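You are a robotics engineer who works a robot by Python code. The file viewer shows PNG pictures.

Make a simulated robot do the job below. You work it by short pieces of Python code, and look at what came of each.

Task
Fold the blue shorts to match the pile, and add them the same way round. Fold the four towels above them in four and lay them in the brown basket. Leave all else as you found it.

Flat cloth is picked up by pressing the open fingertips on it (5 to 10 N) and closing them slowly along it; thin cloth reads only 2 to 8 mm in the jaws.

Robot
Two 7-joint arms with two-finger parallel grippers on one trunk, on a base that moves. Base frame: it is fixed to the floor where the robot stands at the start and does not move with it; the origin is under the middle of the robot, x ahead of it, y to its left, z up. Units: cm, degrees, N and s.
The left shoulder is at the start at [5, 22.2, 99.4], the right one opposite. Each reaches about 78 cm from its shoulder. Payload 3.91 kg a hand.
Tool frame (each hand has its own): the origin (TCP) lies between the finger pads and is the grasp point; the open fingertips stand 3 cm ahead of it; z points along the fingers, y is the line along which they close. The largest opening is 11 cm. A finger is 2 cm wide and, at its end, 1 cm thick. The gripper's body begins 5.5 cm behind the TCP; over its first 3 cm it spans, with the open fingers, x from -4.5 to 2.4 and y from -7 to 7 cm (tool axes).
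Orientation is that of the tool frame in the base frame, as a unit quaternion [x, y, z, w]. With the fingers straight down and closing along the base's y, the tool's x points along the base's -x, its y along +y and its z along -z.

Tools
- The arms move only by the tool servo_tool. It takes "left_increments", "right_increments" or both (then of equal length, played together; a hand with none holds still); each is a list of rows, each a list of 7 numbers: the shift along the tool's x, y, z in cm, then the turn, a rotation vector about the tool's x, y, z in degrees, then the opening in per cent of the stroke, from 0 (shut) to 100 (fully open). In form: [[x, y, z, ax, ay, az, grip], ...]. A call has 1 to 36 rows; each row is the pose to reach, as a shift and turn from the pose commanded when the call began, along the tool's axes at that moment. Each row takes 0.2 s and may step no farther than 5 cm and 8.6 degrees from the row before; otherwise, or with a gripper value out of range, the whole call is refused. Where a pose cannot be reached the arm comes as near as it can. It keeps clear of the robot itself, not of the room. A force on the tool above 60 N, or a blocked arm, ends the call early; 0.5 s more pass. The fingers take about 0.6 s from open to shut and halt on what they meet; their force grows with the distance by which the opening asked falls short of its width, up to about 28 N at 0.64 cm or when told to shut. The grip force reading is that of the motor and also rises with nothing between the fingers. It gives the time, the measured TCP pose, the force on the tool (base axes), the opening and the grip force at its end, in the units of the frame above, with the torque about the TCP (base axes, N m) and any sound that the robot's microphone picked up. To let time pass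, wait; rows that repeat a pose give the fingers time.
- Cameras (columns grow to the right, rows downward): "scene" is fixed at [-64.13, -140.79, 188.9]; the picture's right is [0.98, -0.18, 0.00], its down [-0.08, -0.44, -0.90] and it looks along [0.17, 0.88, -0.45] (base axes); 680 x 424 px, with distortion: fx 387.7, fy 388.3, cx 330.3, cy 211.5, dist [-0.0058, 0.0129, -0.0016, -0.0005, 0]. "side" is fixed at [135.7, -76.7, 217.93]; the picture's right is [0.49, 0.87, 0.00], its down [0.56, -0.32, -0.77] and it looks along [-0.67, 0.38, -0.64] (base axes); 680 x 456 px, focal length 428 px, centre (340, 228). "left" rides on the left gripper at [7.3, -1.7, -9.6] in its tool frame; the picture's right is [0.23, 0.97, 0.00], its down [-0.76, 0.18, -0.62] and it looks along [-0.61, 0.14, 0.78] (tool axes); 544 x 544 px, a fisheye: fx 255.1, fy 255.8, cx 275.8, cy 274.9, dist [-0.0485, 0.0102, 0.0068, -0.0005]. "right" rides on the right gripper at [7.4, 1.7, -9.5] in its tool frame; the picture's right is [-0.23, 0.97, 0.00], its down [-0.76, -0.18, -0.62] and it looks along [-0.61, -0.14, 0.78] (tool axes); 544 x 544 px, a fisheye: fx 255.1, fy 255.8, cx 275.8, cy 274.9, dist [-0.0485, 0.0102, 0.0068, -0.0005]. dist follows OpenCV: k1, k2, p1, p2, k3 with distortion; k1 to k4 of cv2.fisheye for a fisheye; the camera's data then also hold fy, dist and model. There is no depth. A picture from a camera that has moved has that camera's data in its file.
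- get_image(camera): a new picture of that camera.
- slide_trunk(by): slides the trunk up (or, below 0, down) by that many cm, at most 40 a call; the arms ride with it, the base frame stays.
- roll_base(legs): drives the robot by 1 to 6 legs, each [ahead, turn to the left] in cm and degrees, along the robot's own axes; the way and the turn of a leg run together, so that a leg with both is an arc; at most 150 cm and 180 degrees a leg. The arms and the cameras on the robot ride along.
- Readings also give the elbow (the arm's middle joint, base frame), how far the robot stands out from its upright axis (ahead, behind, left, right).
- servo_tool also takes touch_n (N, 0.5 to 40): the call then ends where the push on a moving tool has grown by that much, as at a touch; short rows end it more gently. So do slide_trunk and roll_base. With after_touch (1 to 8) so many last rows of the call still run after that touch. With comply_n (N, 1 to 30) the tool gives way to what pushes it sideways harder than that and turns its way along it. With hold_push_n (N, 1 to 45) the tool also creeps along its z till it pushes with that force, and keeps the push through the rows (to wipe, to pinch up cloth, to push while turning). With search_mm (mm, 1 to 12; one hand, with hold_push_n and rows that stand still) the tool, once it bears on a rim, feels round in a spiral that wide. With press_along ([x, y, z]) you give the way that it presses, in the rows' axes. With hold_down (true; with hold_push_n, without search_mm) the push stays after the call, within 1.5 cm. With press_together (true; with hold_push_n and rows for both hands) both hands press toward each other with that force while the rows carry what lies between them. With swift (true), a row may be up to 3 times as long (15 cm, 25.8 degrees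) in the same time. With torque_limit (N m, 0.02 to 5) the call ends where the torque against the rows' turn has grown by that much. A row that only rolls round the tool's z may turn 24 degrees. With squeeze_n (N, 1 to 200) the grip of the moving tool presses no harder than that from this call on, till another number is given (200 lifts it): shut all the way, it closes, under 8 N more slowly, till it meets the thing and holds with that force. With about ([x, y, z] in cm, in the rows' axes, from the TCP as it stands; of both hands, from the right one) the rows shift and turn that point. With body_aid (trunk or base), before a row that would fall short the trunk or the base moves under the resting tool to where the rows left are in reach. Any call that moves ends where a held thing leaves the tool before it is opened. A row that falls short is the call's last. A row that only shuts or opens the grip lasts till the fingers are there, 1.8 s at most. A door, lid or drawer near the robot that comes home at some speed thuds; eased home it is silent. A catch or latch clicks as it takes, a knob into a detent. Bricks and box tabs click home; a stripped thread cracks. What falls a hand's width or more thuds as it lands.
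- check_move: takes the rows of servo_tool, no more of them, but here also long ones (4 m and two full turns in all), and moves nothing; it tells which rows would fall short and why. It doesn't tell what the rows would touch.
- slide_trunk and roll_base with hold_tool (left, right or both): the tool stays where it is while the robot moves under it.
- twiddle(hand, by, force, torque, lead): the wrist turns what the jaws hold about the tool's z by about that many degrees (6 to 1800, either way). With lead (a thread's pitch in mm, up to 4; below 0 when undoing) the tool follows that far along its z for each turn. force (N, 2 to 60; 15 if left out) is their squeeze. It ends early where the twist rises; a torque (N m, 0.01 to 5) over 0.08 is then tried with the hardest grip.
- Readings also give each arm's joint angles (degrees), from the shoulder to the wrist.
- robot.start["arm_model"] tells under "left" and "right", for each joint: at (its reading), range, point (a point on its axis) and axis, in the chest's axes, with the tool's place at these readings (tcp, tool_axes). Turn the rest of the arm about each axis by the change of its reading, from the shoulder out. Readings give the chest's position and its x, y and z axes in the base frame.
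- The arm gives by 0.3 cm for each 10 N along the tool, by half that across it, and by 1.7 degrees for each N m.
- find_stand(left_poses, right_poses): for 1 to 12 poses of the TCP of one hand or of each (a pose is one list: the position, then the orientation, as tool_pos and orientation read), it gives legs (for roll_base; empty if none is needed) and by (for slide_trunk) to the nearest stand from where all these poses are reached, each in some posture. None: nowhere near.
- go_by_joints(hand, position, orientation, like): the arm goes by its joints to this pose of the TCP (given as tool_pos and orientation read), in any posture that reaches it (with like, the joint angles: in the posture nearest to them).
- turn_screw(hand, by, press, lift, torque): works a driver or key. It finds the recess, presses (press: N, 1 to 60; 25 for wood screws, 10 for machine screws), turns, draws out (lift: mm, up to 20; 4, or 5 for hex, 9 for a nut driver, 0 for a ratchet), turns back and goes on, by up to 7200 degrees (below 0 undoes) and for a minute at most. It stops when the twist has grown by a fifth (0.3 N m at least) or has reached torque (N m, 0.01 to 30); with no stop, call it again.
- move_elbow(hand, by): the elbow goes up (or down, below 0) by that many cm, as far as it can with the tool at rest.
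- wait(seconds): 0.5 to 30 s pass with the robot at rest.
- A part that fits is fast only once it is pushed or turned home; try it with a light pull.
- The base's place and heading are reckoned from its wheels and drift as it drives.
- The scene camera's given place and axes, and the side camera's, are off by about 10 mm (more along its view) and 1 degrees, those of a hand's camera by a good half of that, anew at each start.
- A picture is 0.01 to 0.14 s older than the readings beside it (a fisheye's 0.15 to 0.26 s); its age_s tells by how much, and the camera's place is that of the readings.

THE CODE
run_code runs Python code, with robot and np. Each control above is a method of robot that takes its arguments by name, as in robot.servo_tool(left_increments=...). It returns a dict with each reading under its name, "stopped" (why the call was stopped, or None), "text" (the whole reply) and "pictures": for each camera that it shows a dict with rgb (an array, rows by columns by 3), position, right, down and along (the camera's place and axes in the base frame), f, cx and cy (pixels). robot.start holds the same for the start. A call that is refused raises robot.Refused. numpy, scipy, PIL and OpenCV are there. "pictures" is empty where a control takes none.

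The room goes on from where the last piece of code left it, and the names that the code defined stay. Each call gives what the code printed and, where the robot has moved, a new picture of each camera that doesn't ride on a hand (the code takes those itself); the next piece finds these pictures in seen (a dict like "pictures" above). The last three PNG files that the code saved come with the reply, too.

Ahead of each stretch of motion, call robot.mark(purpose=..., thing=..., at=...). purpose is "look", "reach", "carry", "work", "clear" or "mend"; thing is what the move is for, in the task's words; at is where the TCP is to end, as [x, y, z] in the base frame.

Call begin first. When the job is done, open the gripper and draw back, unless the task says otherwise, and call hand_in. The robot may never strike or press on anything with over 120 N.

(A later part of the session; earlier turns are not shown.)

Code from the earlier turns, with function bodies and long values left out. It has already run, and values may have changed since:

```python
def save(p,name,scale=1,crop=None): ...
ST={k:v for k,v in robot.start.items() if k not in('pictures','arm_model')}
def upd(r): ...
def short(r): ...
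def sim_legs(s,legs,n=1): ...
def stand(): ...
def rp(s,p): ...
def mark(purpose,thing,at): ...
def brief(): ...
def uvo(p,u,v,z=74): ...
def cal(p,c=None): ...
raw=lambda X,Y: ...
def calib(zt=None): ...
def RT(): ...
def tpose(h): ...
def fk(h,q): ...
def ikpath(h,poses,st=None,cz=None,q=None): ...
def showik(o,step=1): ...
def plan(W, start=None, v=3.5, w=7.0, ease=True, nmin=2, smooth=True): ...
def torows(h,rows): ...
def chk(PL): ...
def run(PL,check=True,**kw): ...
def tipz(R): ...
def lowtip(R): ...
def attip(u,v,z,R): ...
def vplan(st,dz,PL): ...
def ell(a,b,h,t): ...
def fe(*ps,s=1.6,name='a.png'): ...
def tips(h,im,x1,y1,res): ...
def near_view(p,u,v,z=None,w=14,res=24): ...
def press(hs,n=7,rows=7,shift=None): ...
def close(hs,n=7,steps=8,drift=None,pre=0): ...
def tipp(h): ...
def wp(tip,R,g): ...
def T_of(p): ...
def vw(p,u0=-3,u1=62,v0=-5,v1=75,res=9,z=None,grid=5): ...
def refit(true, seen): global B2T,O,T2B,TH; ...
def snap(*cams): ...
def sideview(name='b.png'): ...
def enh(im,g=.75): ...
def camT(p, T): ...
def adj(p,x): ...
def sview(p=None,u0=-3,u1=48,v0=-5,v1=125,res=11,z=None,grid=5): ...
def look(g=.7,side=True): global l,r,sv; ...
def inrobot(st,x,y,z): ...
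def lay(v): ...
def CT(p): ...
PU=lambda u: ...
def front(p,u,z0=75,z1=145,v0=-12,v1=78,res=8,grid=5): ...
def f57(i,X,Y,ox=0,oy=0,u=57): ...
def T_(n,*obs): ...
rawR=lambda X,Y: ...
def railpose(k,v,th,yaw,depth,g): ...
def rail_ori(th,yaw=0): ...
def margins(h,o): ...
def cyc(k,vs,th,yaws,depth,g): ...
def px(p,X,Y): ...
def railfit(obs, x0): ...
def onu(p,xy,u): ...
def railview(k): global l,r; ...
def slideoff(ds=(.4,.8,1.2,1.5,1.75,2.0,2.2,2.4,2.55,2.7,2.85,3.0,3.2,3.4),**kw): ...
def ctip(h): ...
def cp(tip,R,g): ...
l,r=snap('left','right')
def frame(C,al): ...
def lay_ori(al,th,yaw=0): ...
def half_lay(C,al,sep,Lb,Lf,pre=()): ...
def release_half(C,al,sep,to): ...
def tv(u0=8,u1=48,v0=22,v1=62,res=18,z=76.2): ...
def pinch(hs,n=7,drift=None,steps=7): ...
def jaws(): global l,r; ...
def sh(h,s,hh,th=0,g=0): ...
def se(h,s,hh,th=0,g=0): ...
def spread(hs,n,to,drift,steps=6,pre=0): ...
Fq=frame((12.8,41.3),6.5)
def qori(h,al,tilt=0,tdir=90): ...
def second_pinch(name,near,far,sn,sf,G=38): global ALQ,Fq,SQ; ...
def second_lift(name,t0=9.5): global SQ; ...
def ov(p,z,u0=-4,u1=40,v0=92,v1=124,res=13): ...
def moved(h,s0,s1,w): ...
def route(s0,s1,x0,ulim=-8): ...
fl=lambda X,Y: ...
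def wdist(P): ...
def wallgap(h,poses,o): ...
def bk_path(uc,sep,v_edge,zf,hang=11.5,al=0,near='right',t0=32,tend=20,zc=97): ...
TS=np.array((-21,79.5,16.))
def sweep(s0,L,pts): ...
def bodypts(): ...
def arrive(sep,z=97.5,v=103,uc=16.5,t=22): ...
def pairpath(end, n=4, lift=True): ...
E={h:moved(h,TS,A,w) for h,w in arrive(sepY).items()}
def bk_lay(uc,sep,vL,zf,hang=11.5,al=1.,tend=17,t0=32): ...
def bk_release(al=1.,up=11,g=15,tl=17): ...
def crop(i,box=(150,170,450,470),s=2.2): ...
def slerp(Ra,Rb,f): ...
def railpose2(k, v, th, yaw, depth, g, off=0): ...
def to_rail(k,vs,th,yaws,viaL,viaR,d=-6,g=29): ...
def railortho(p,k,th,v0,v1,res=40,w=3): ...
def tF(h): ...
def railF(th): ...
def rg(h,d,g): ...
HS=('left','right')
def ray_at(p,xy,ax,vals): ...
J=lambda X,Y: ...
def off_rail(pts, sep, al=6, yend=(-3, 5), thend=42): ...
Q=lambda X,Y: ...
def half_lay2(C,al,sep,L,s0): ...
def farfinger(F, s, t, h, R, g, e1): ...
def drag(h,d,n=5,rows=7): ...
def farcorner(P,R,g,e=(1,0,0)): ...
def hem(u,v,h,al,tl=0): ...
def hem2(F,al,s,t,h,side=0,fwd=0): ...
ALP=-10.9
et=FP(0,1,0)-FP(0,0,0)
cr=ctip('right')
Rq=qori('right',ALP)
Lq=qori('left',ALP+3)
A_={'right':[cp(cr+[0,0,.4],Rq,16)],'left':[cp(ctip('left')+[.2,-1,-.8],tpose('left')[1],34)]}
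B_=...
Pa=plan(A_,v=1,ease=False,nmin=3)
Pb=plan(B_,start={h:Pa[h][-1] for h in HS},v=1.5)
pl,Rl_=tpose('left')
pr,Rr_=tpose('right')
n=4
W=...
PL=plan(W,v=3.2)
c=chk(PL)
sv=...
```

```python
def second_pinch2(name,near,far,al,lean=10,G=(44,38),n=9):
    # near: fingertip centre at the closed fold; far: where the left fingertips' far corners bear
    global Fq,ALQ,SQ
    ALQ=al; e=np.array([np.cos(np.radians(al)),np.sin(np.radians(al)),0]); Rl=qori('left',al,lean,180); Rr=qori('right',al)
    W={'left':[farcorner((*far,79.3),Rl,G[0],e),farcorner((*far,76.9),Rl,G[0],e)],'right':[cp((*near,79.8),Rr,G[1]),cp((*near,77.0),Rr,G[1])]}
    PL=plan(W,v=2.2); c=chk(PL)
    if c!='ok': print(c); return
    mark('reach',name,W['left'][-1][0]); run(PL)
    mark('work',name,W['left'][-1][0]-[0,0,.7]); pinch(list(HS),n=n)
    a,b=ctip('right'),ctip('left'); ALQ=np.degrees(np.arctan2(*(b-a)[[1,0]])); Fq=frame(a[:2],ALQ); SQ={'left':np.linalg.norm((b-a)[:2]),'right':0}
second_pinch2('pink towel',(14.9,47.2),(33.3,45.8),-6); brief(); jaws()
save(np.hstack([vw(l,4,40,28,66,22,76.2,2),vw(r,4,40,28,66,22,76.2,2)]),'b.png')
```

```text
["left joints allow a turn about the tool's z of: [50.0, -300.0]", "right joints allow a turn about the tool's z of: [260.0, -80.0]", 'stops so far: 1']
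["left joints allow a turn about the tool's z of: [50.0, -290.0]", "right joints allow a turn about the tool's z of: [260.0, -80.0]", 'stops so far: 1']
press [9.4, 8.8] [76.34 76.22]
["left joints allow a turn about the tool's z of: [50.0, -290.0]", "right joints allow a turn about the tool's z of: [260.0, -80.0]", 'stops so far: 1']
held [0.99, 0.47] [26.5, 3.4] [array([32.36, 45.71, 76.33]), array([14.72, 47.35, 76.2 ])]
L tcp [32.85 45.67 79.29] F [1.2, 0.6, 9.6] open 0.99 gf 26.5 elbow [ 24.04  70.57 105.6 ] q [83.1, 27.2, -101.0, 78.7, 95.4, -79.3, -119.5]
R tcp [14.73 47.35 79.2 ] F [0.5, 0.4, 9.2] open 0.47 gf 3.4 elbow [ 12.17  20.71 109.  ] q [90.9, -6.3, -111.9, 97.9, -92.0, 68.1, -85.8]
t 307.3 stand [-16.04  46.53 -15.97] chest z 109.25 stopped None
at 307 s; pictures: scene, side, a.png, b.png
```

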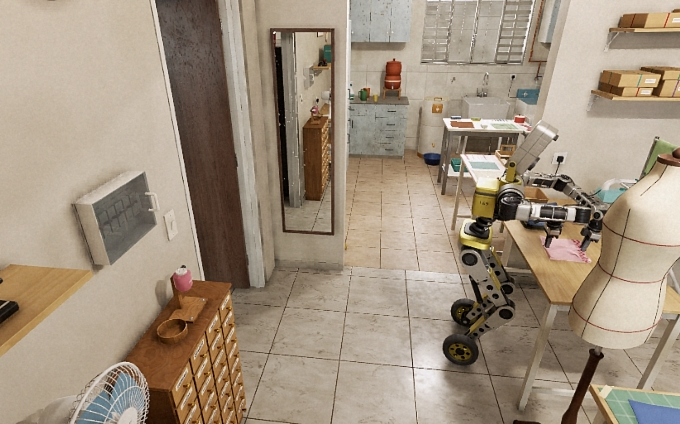

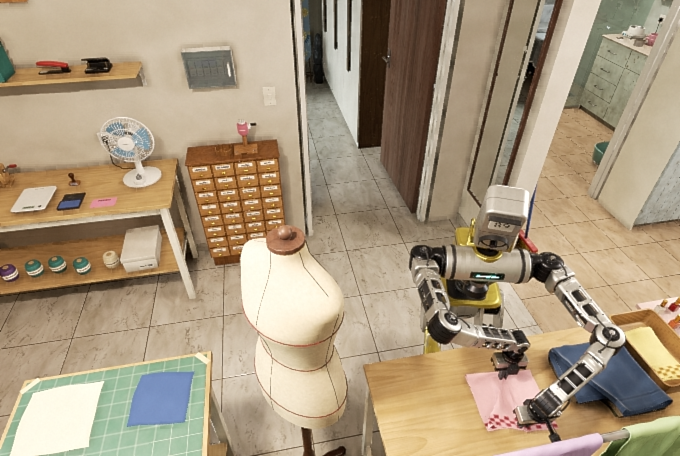

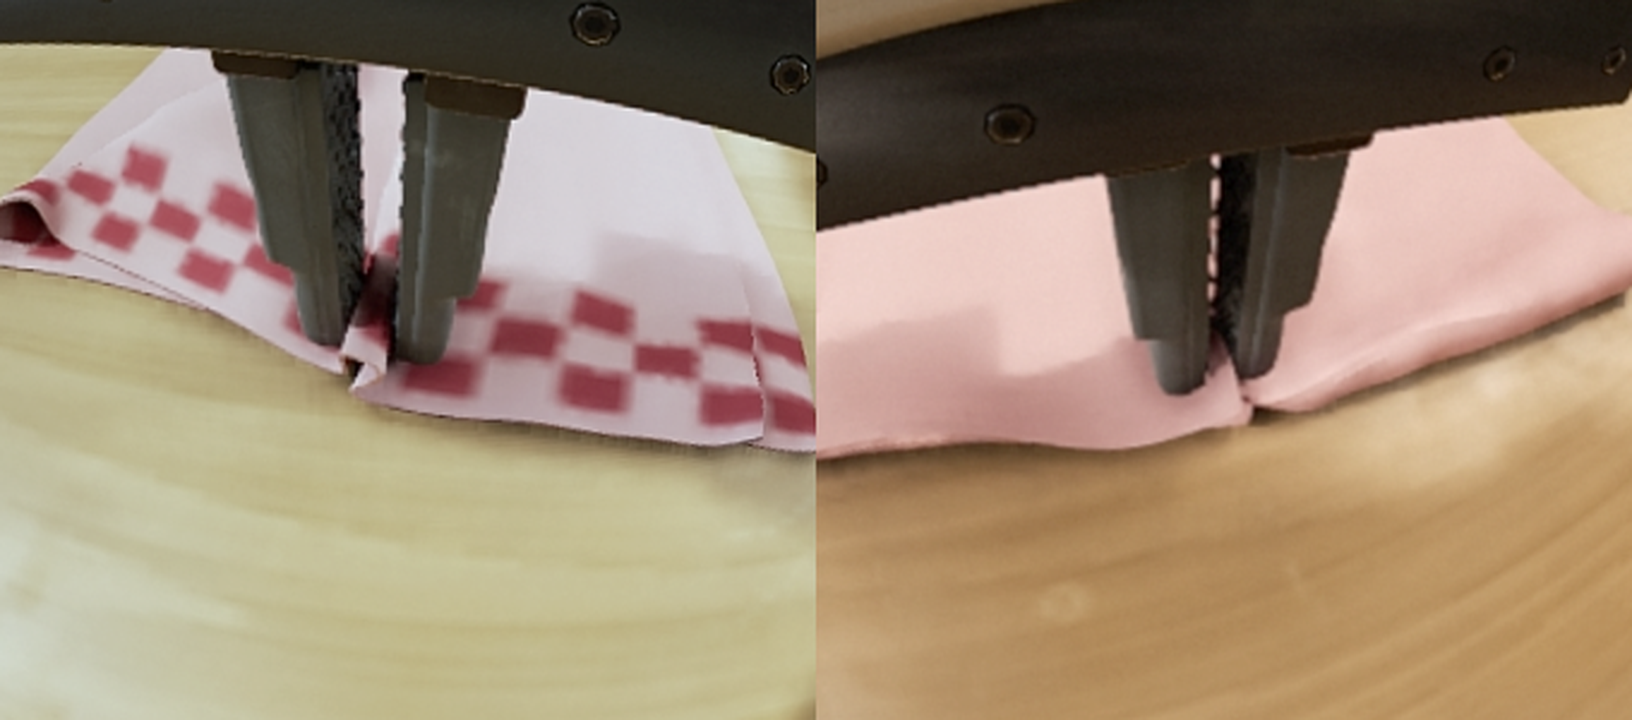

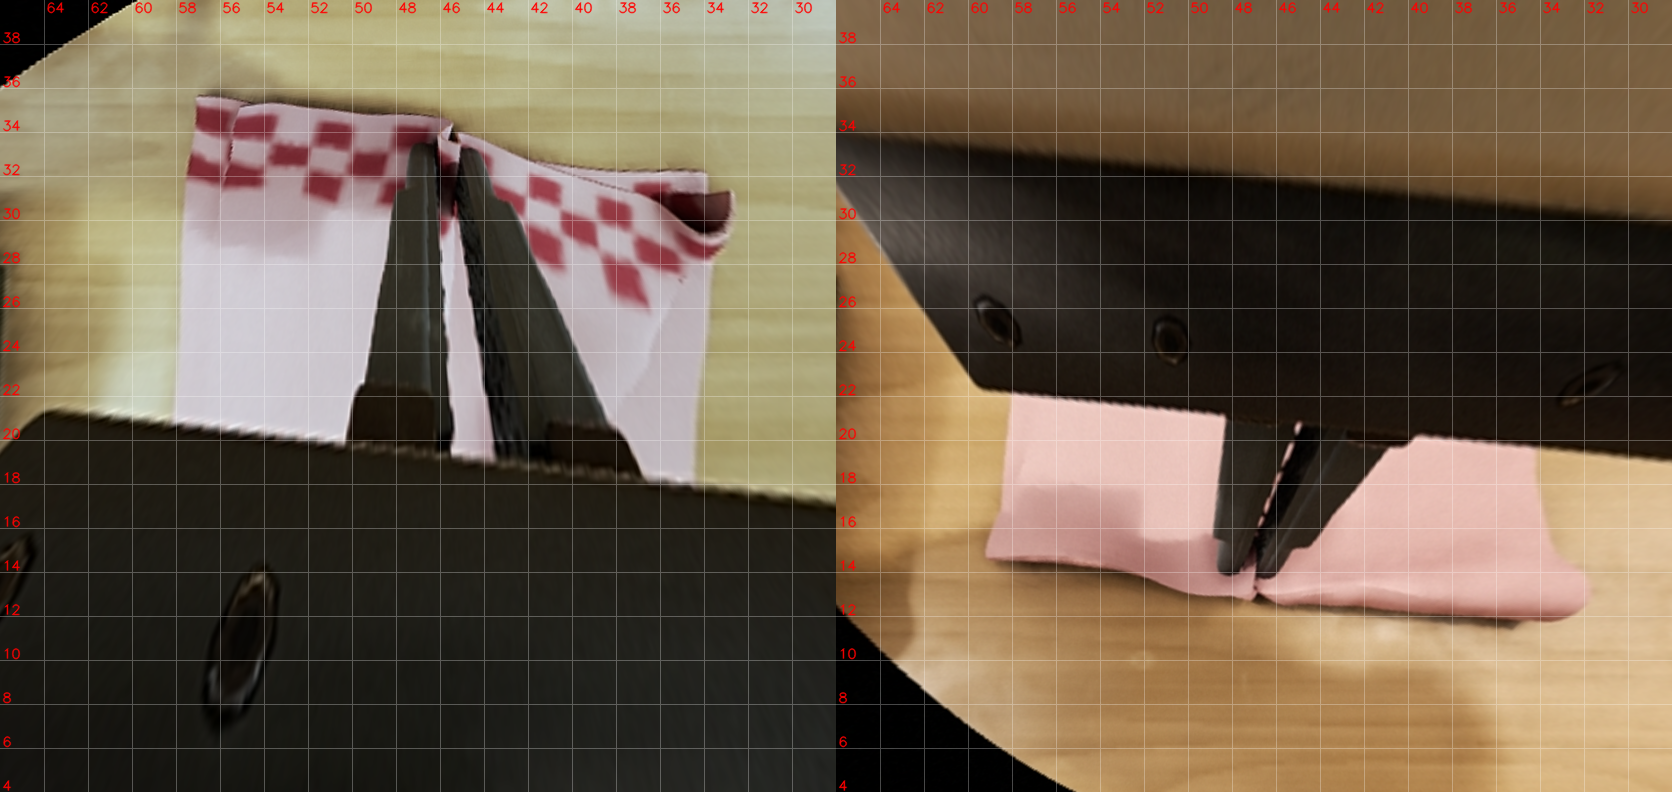

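```python
def lift_carry(name,slack=.25):
    global SEPQ,E
    SEPQ=np.linalg.norm((ctip('left')-ctip('right'))[:2])-slack; A=stand()
    E={h:moved(h,TS,A,w) for h,w in arrive(SEPQ,z=98).items()}
    W=pairpath(E,5); W0={h:[cp(ctip(h)+[0,0,2.5],tpose(h)[1],0)] for h in HS}
    PL=plan({h:W0[h]+W[h] for h in HS},v=2.2,w=6); c=chk(PL); print(len(PL['left']),c[:300],[margins(h,ikpath(h,PL[h])) for h in PL])
    if c=='ok': mark('work',name,E['left'][0]); run(PL); brief()
lift_carry('pink towel'); look(); save(snap('scene'),'c.png',7,(520,190,630,280))
```

```text
12 ok ['err 0.0 minmargin 10 (j6 @11) form 88.7', 'err 0.0 minmargin 17 (j2 @0) form 41.1']
["left joints allow a turn about the tool's z of: [30.0, -310.0]", "right joints allow a turn about the tool's z of: [290.0, -100.0]", 'stops so far: 1']
L tcp [ 35.26  41.11 100.2 ] F [0.8, 1.6, -1.0] open 0.34 gf 8.7 elbow [ 23.01  62.63 117.7 ] q [107.4, 11.3, -99.9, 73.4, 92.6, -104.4, -137.8]
R tcp [ 20.24  50.19 100.45] F [0.4, 1.2, -1.2] open 0.21 gf 28.1 elbow [ 10.06  16.   117.7 ] q [106.4, 3.8, -88.4, 100.4, -82.4, 69.5, -65.2]
t 310.2 stand [-16.04  46.53 -15.97] chest z 109.19 stopped None
at 311 s; pictures: scene, side, a.png, b.png, c.png
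```

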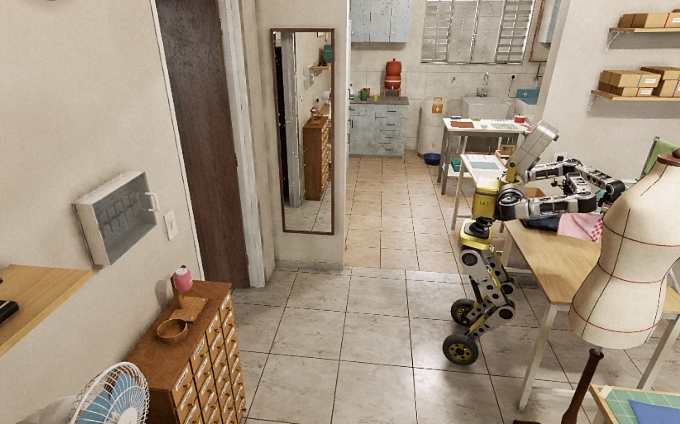

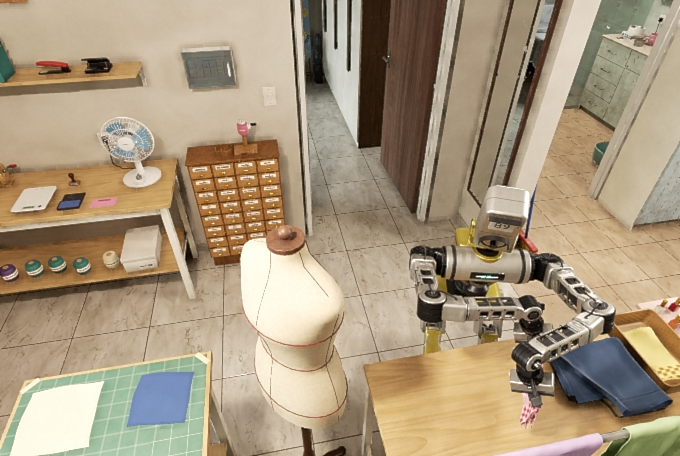

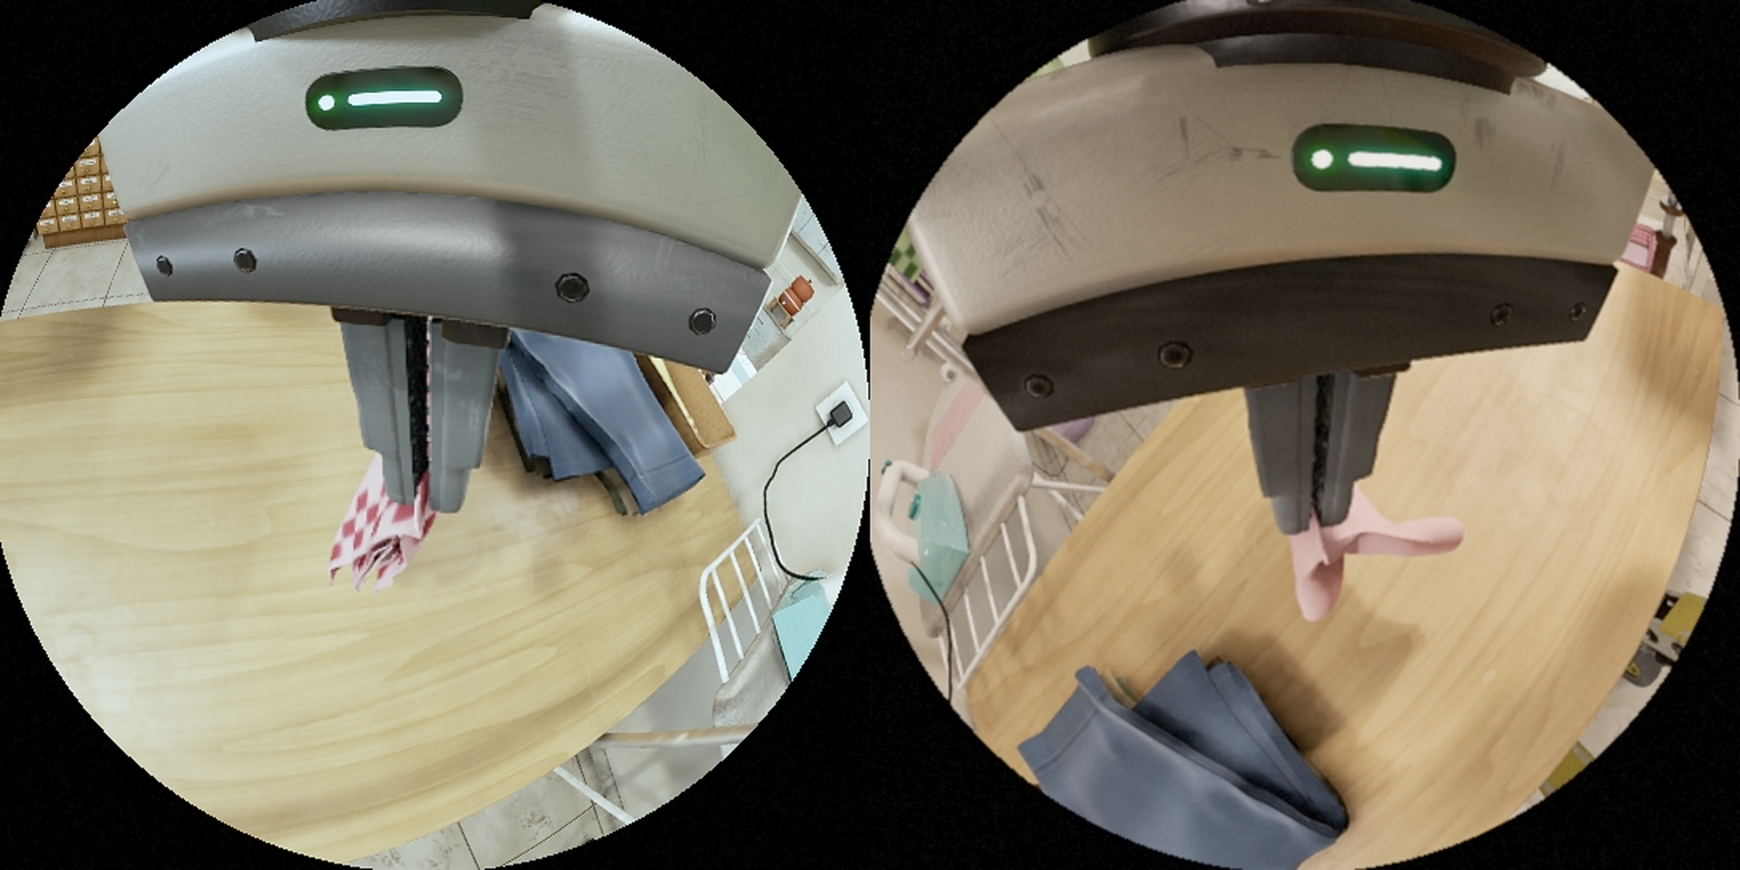

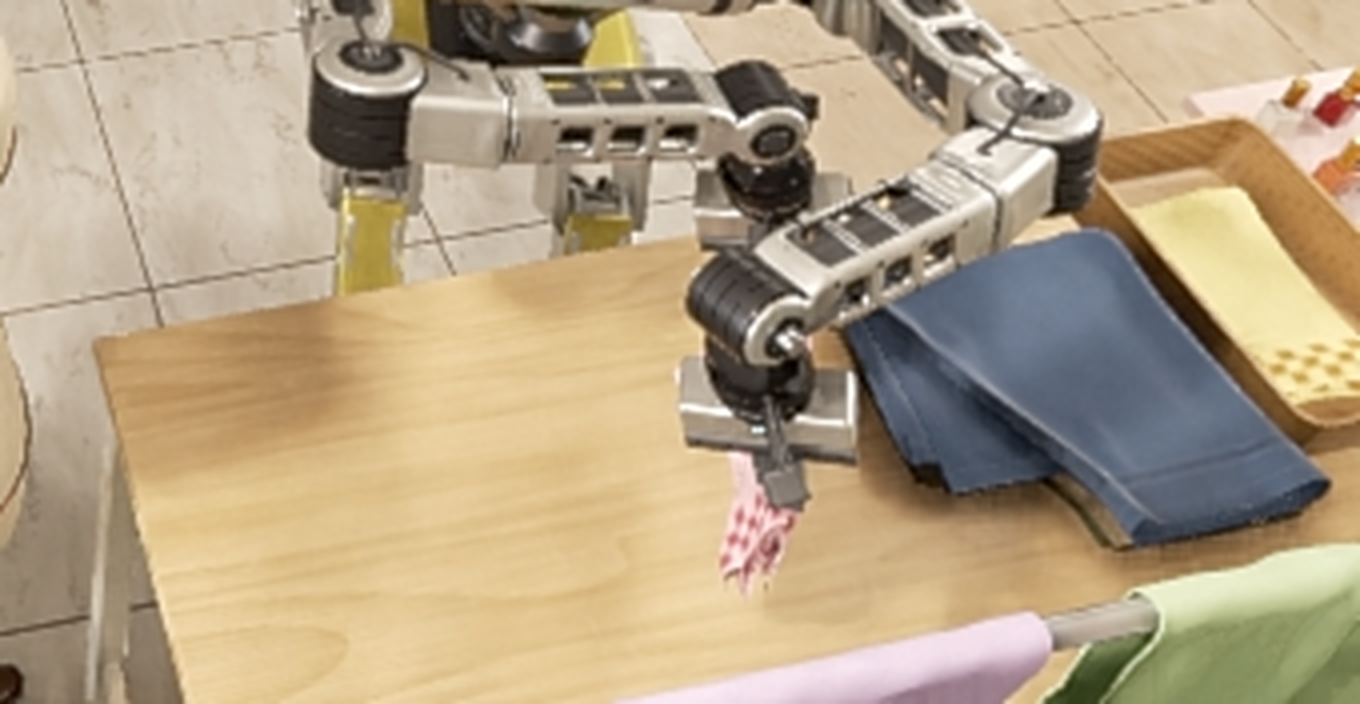

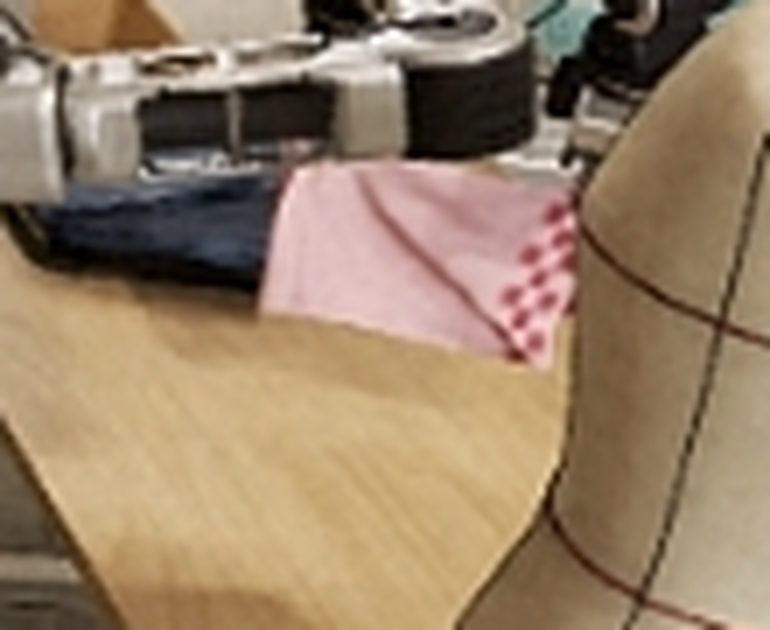

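```python
def to_basket(name):
    S=stand(); L=route(S,TS,[-17,-64,-28,38,20,56],-7.5); sw=sweep(S,L,bodypts()); print(sw)
    if sw.min()>5:
        mark('carry',name,arrive(SEPQ)['left'][0]); r_=upd(robot.roll_base(legs=L)); print(r_['stopped']); brief(); look(side=False)
        save(np.hstack([ov(l,82.5,-6,42,90,128,20),ov(r,82.5,-6,42,90,128,20)]),'b.png')
to_basket('pink towel')
```

```text
True 102 [[-14.8, -65.0], [-31.1, 36.9], [19.9, 60.1]] [[-25.3, 57.0, -81.0], [-39.4, 84.1, -44.1], [-21.0, 79.5, 16.0]]
[14.   9.7]
None
L tcp [ 24.9  105.36 100.2 ] F [0.7, 2.3, -0.4] open 0.34 gf 7.6 elbow [  2.68 116.04 117.7 ] q [107.2, 11.2, -99.7, 73.0, 92.6, -104.7, -137.5]
R tcp [  7.38 104.22 100.4 ] F [-1.0, 0.3, 0.2] open 0.21 gf 28.0 elbow [ 18.31  70.34 118.  ] q [107.2, 3.9, -89.2, 100.5, -81.7, 68.6, -65.4]
t 318.7 stand [-20.34  80.57  18.73] chest z 109.21 stopped None
at 319 s; pictures: scene, side, a.png, b.png
```

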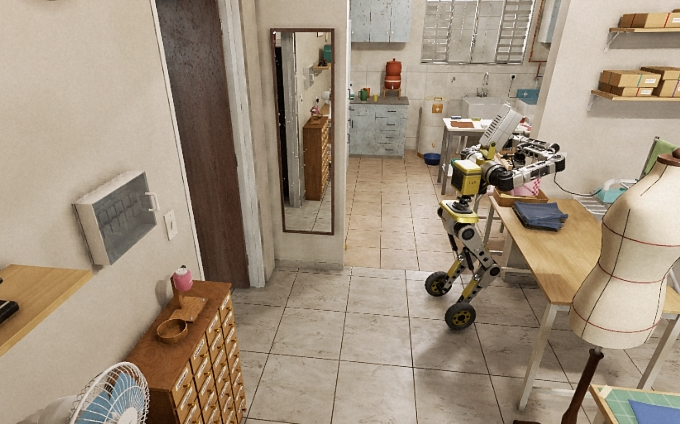

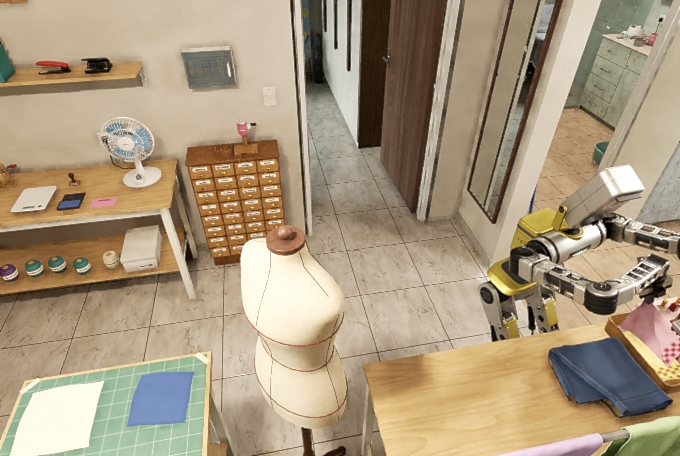

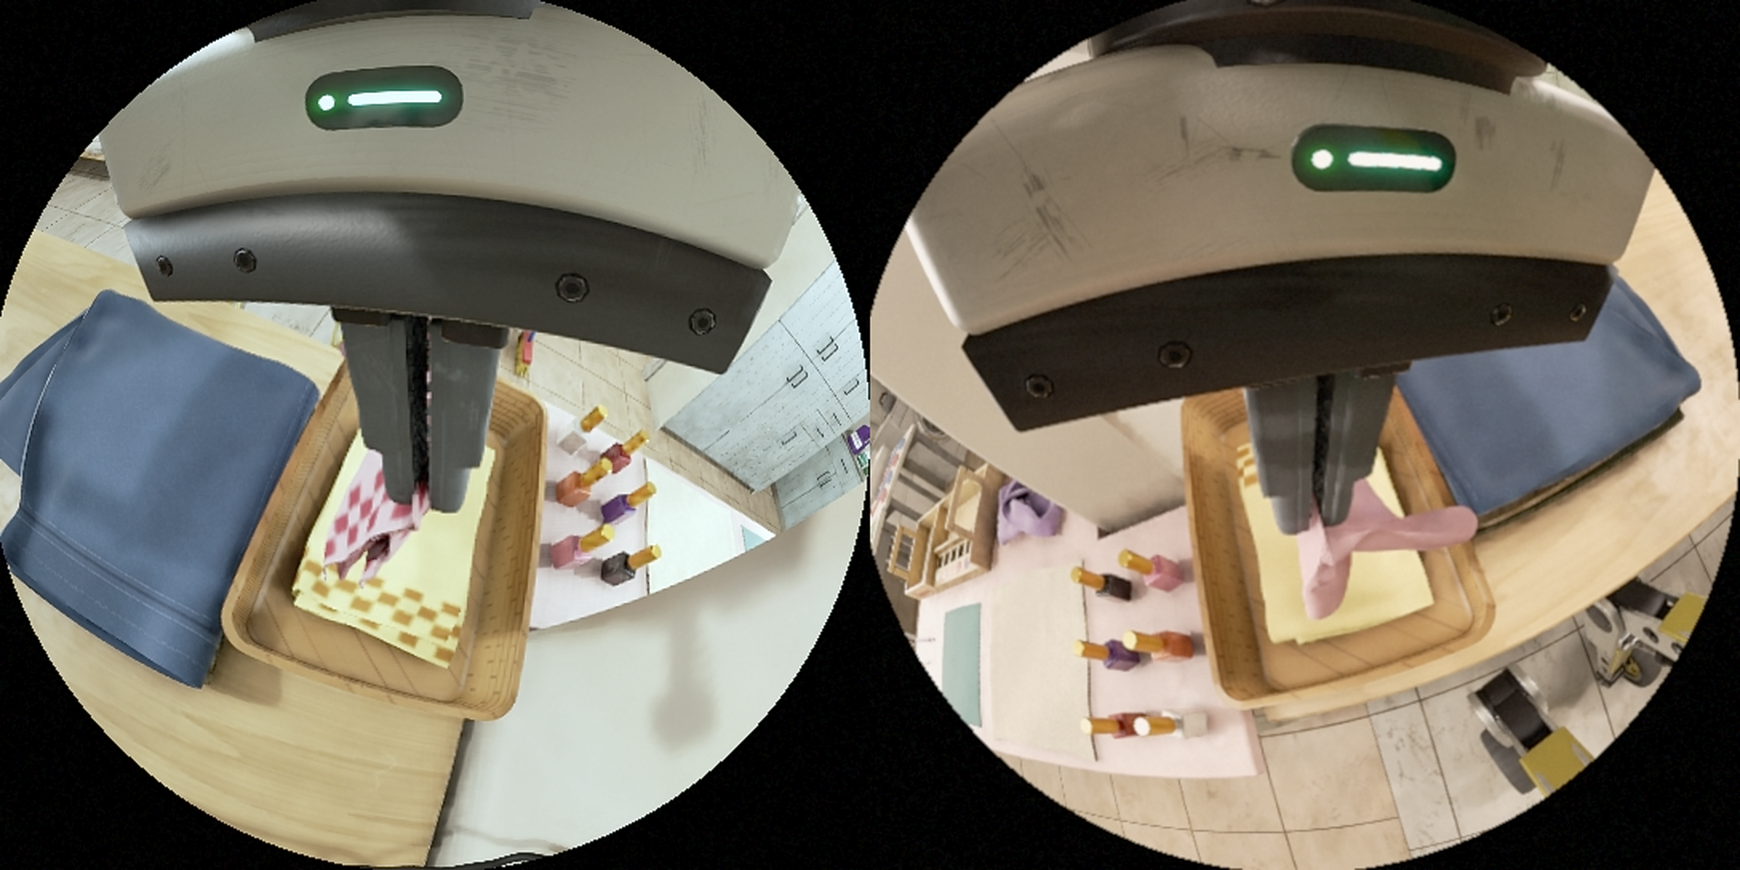

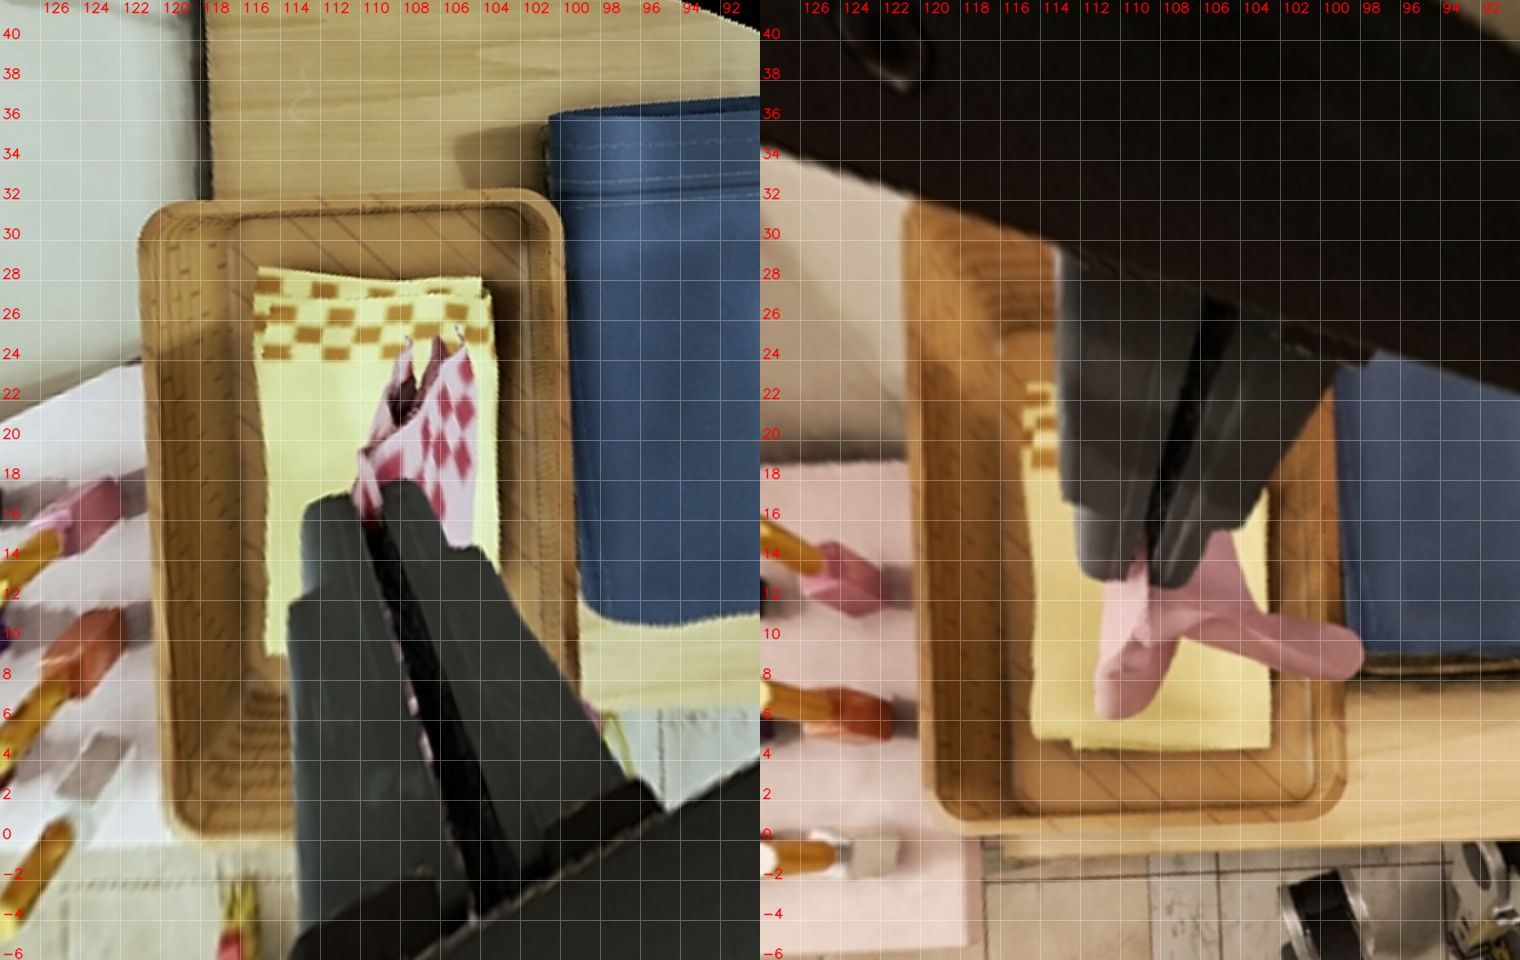

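```python
BK=[(1.2,119.9),(1.4,98.6),(32.5,120.6),(33,99.3)]
refit(BK,[(.3,120.),(1.2,98.7),(31.8,121.2),(32.7,99.9)]); print(stand())
sep=np.linalg.norm(ctip('left')-ctip('right')); zf=77.3
Lp=[(113,17.5,28),(116,13,32),(116,11,32),(113.3,9.6,30),(110,7.2,27),(106.8,4.4,22),(104.7,2.6,18)]
Rp=[(113,17.5,28),(115.2,11.8,32),(115,9.4,32),(112,9.3,28),(108.3,9.4,22),(103.6,9.2,16),(100.5,7.6,10)]
def pairW(Lp,Rp,uL,sep,zf,al=1.):
    W={'left':[],'right':[]}
    for (vl,hl,tl),(vr,hr,tr) in zip(Lp,Rp):
        du=np.sqrt(sep**2-(vl-vr)**2-(hl-hr)**2); yaw=al+np.degrees(np.arctan2(vl-vr,du))*.6
        W['left'].append(cp((uL,vl+.15,zf+hl),qori('left',yaw,tl),0)); W['right'].append(cp((uL-du,vr-.15,zf+hr),qori('right',yaw,tr),0))
    return W
W=pairW(Lp,Rp,25.7,sep,zf); PL=plan(W,v=1.9,w=5); o={h:ikpath(h,PL[h]) for h in PL}; c=chk(PL)
print(len(PL['left']),c[:300],[margins(h,o[h]) for h in PL],wallgap('left',PL['left'],o['left']))
if c=='ok' and wallgap('left',PL['left'],o['left'])>2.3:
    mark('carry','pink towel',W['left'][-1][0]); run(PL); brief(); look(side=True)
```

```text
dTH 1.086116245237808 res 0.15666890746953754
[-20.37  80.93  17.65]
18 ok ['err 0.0 minmargin 10 (j6 @0) form 140.6', 'err 0.0 minmargin 15 (j2 @8) form 95.6'] 3.1015206605469814
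["left joints allow a turn about the tool's z of: [40.0, -300.0]", "right joints allow a turn about the tool's z of: [250.0, -90.0]", 'stops so far: 1']
L tcp [ 25.87 103.95  82.71] F [0.9, 3.1, -0.1] open 0.34 gf 7.3 elbow [  4.86 115.39 108.2 ] q [89.0, 9.2, -105.7, 69.4, 83.8, -89.1, -126.4]
R tcp [ 9.56 99.82 87.8 ] F [0.0, -0.3, -1.7] open 0.21 gf 27.9 elbow [ 19.13  69.98 113.3 ] q [98.8, 4.2, -103.4, 101.4, -86.3, 66.2, -76.1]
t 324.7 stand [-20.35  80.93  17.65] chest z 109.22 stopped None
at 325 s; pictures: scene, side, a.png, b.png
```

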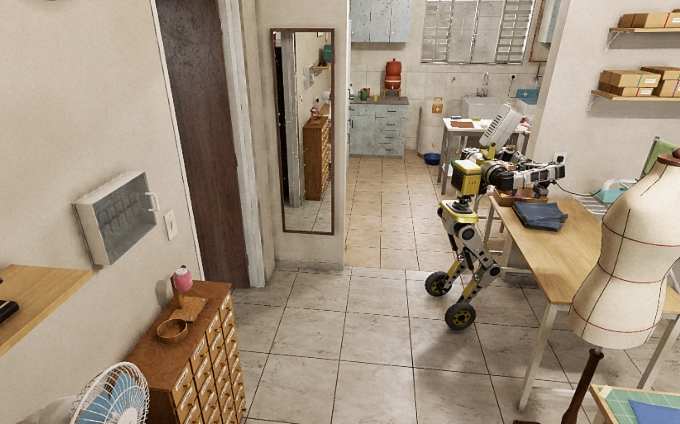

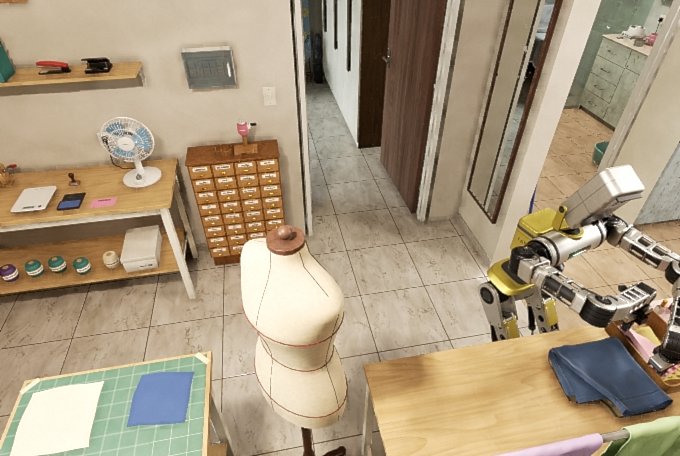

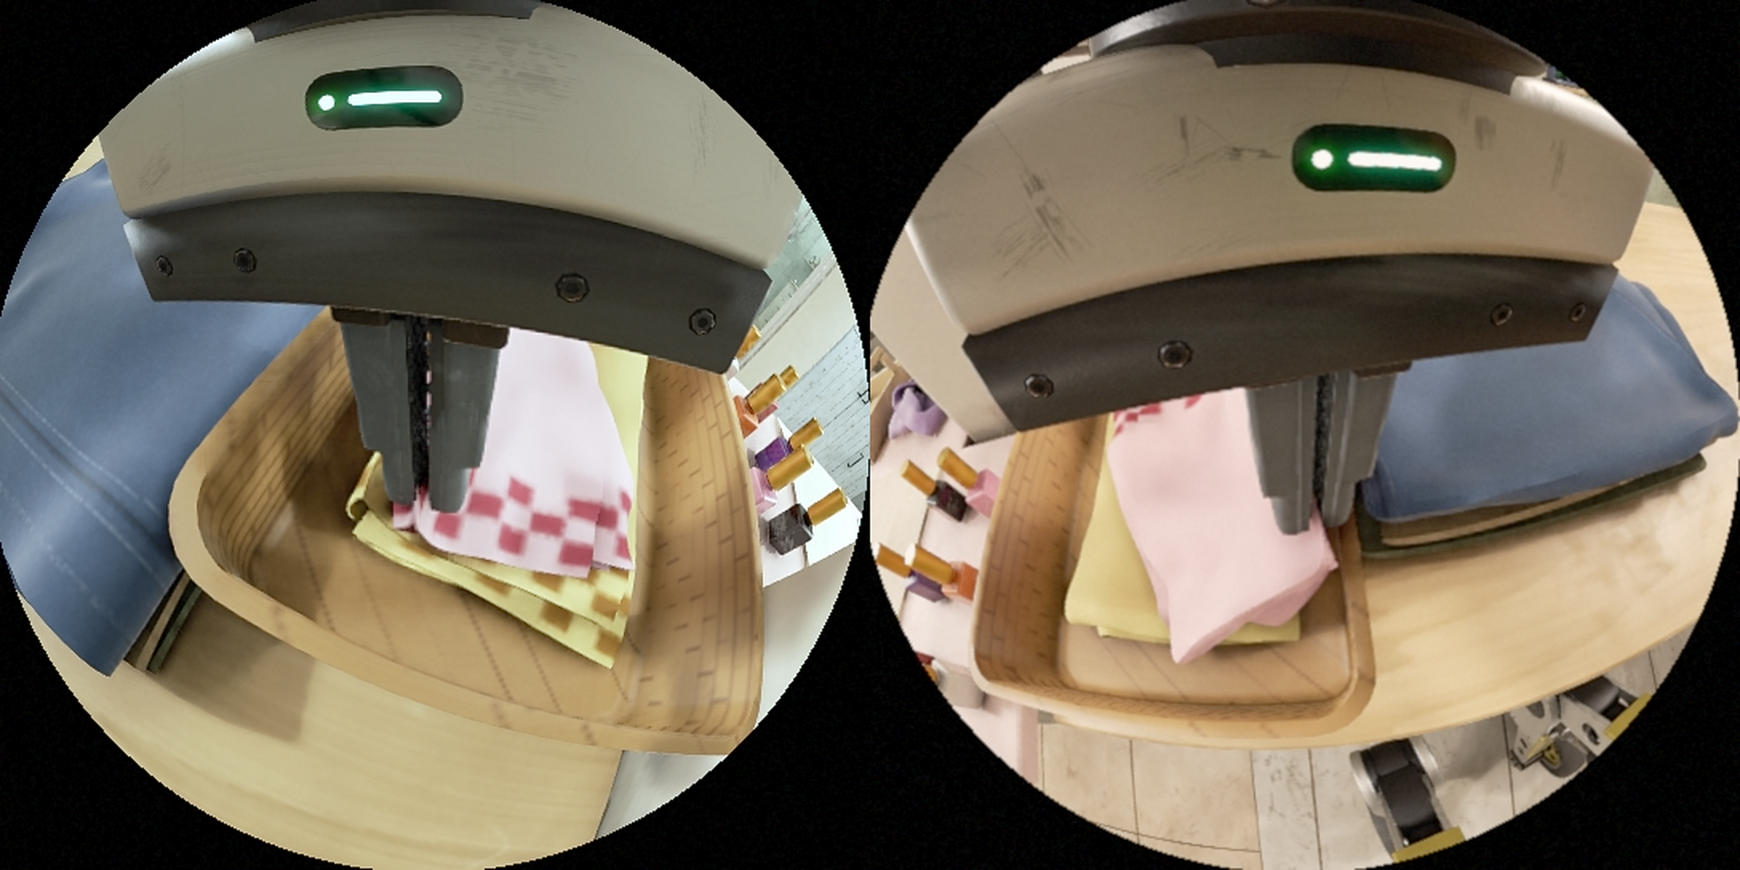

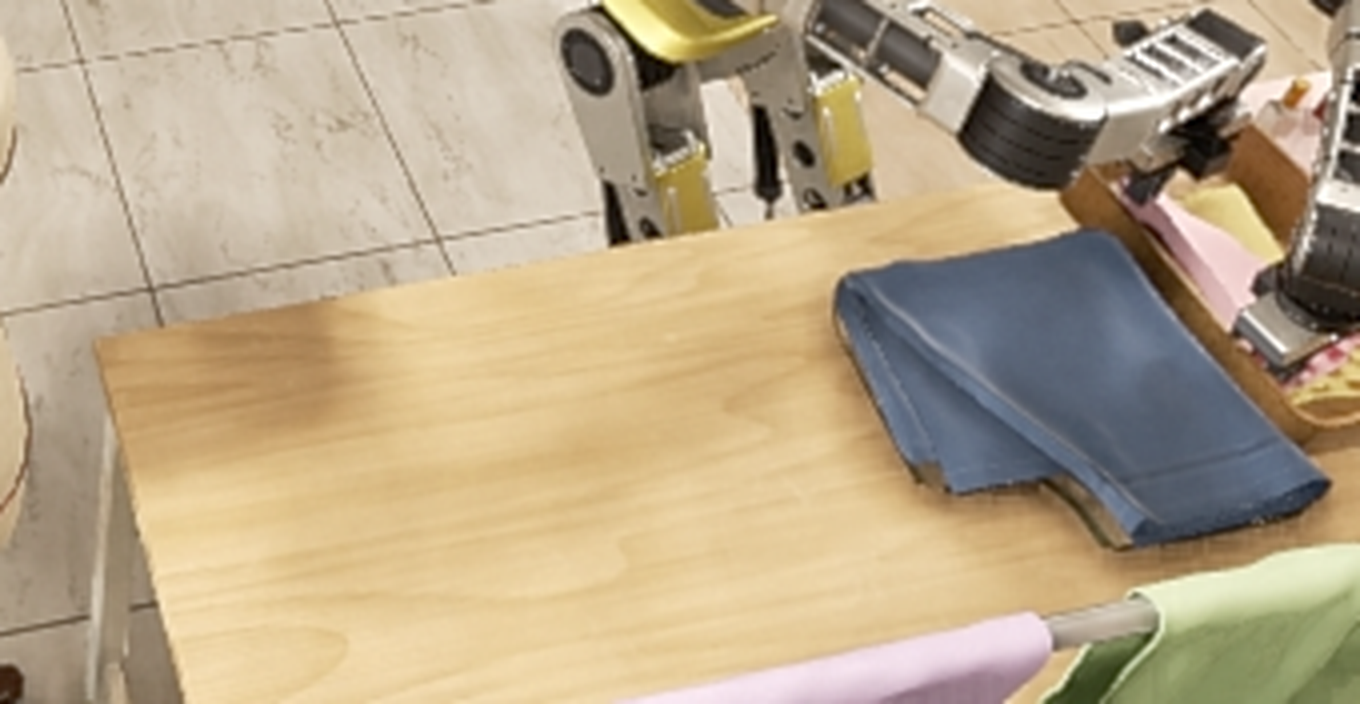

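```python
W=pairW([(104.7,2.0,17),(104.7,1.4,17)],[(102.4,4.9,14),(104.7,1.7,17)],25.7,sep,zf); PL=plan(W,v=1.4,w=5); c=chk(PL); print(c[:200])
if c=='ok':
    run(PL); brief(); jaws(); save(np.hstack([ov(l,78,14,38,94,124,26),ov(r,78,-4,20,94,124,26)]),'b.png')
```

```text
ok
["left joints allow a turn about the tool's z of: [30.0, -310.0]", "right joints allow a turn about the tool's z of: [270.0, -110.0]", 'stops so far: 1']
L tcp [ 25.68 104.02  81.63] F [0.2, 1.0, 0.6] open 0.34 gf 7.9 elbow [  4.47 116.31 107.8 ] q [88.3, 11.1, -106.2, 73.0, 81.2, -85.9, -133.3]
R tcp [  8.15 103.68  82.  ] F [-0.2, 0.8, 1.7] open 0.21 gf 28.1 elbow [ 18.45  72.8  109.3 ] q [91.5, -1.3, -108.4, 97.2, -99.5, 56.5, -61.1]
t 326.4 stand [-20.35  80.93  17.65] chest z 109.22 stopped None
at 326 s; pictures: scene, side, a.png, b.png
```

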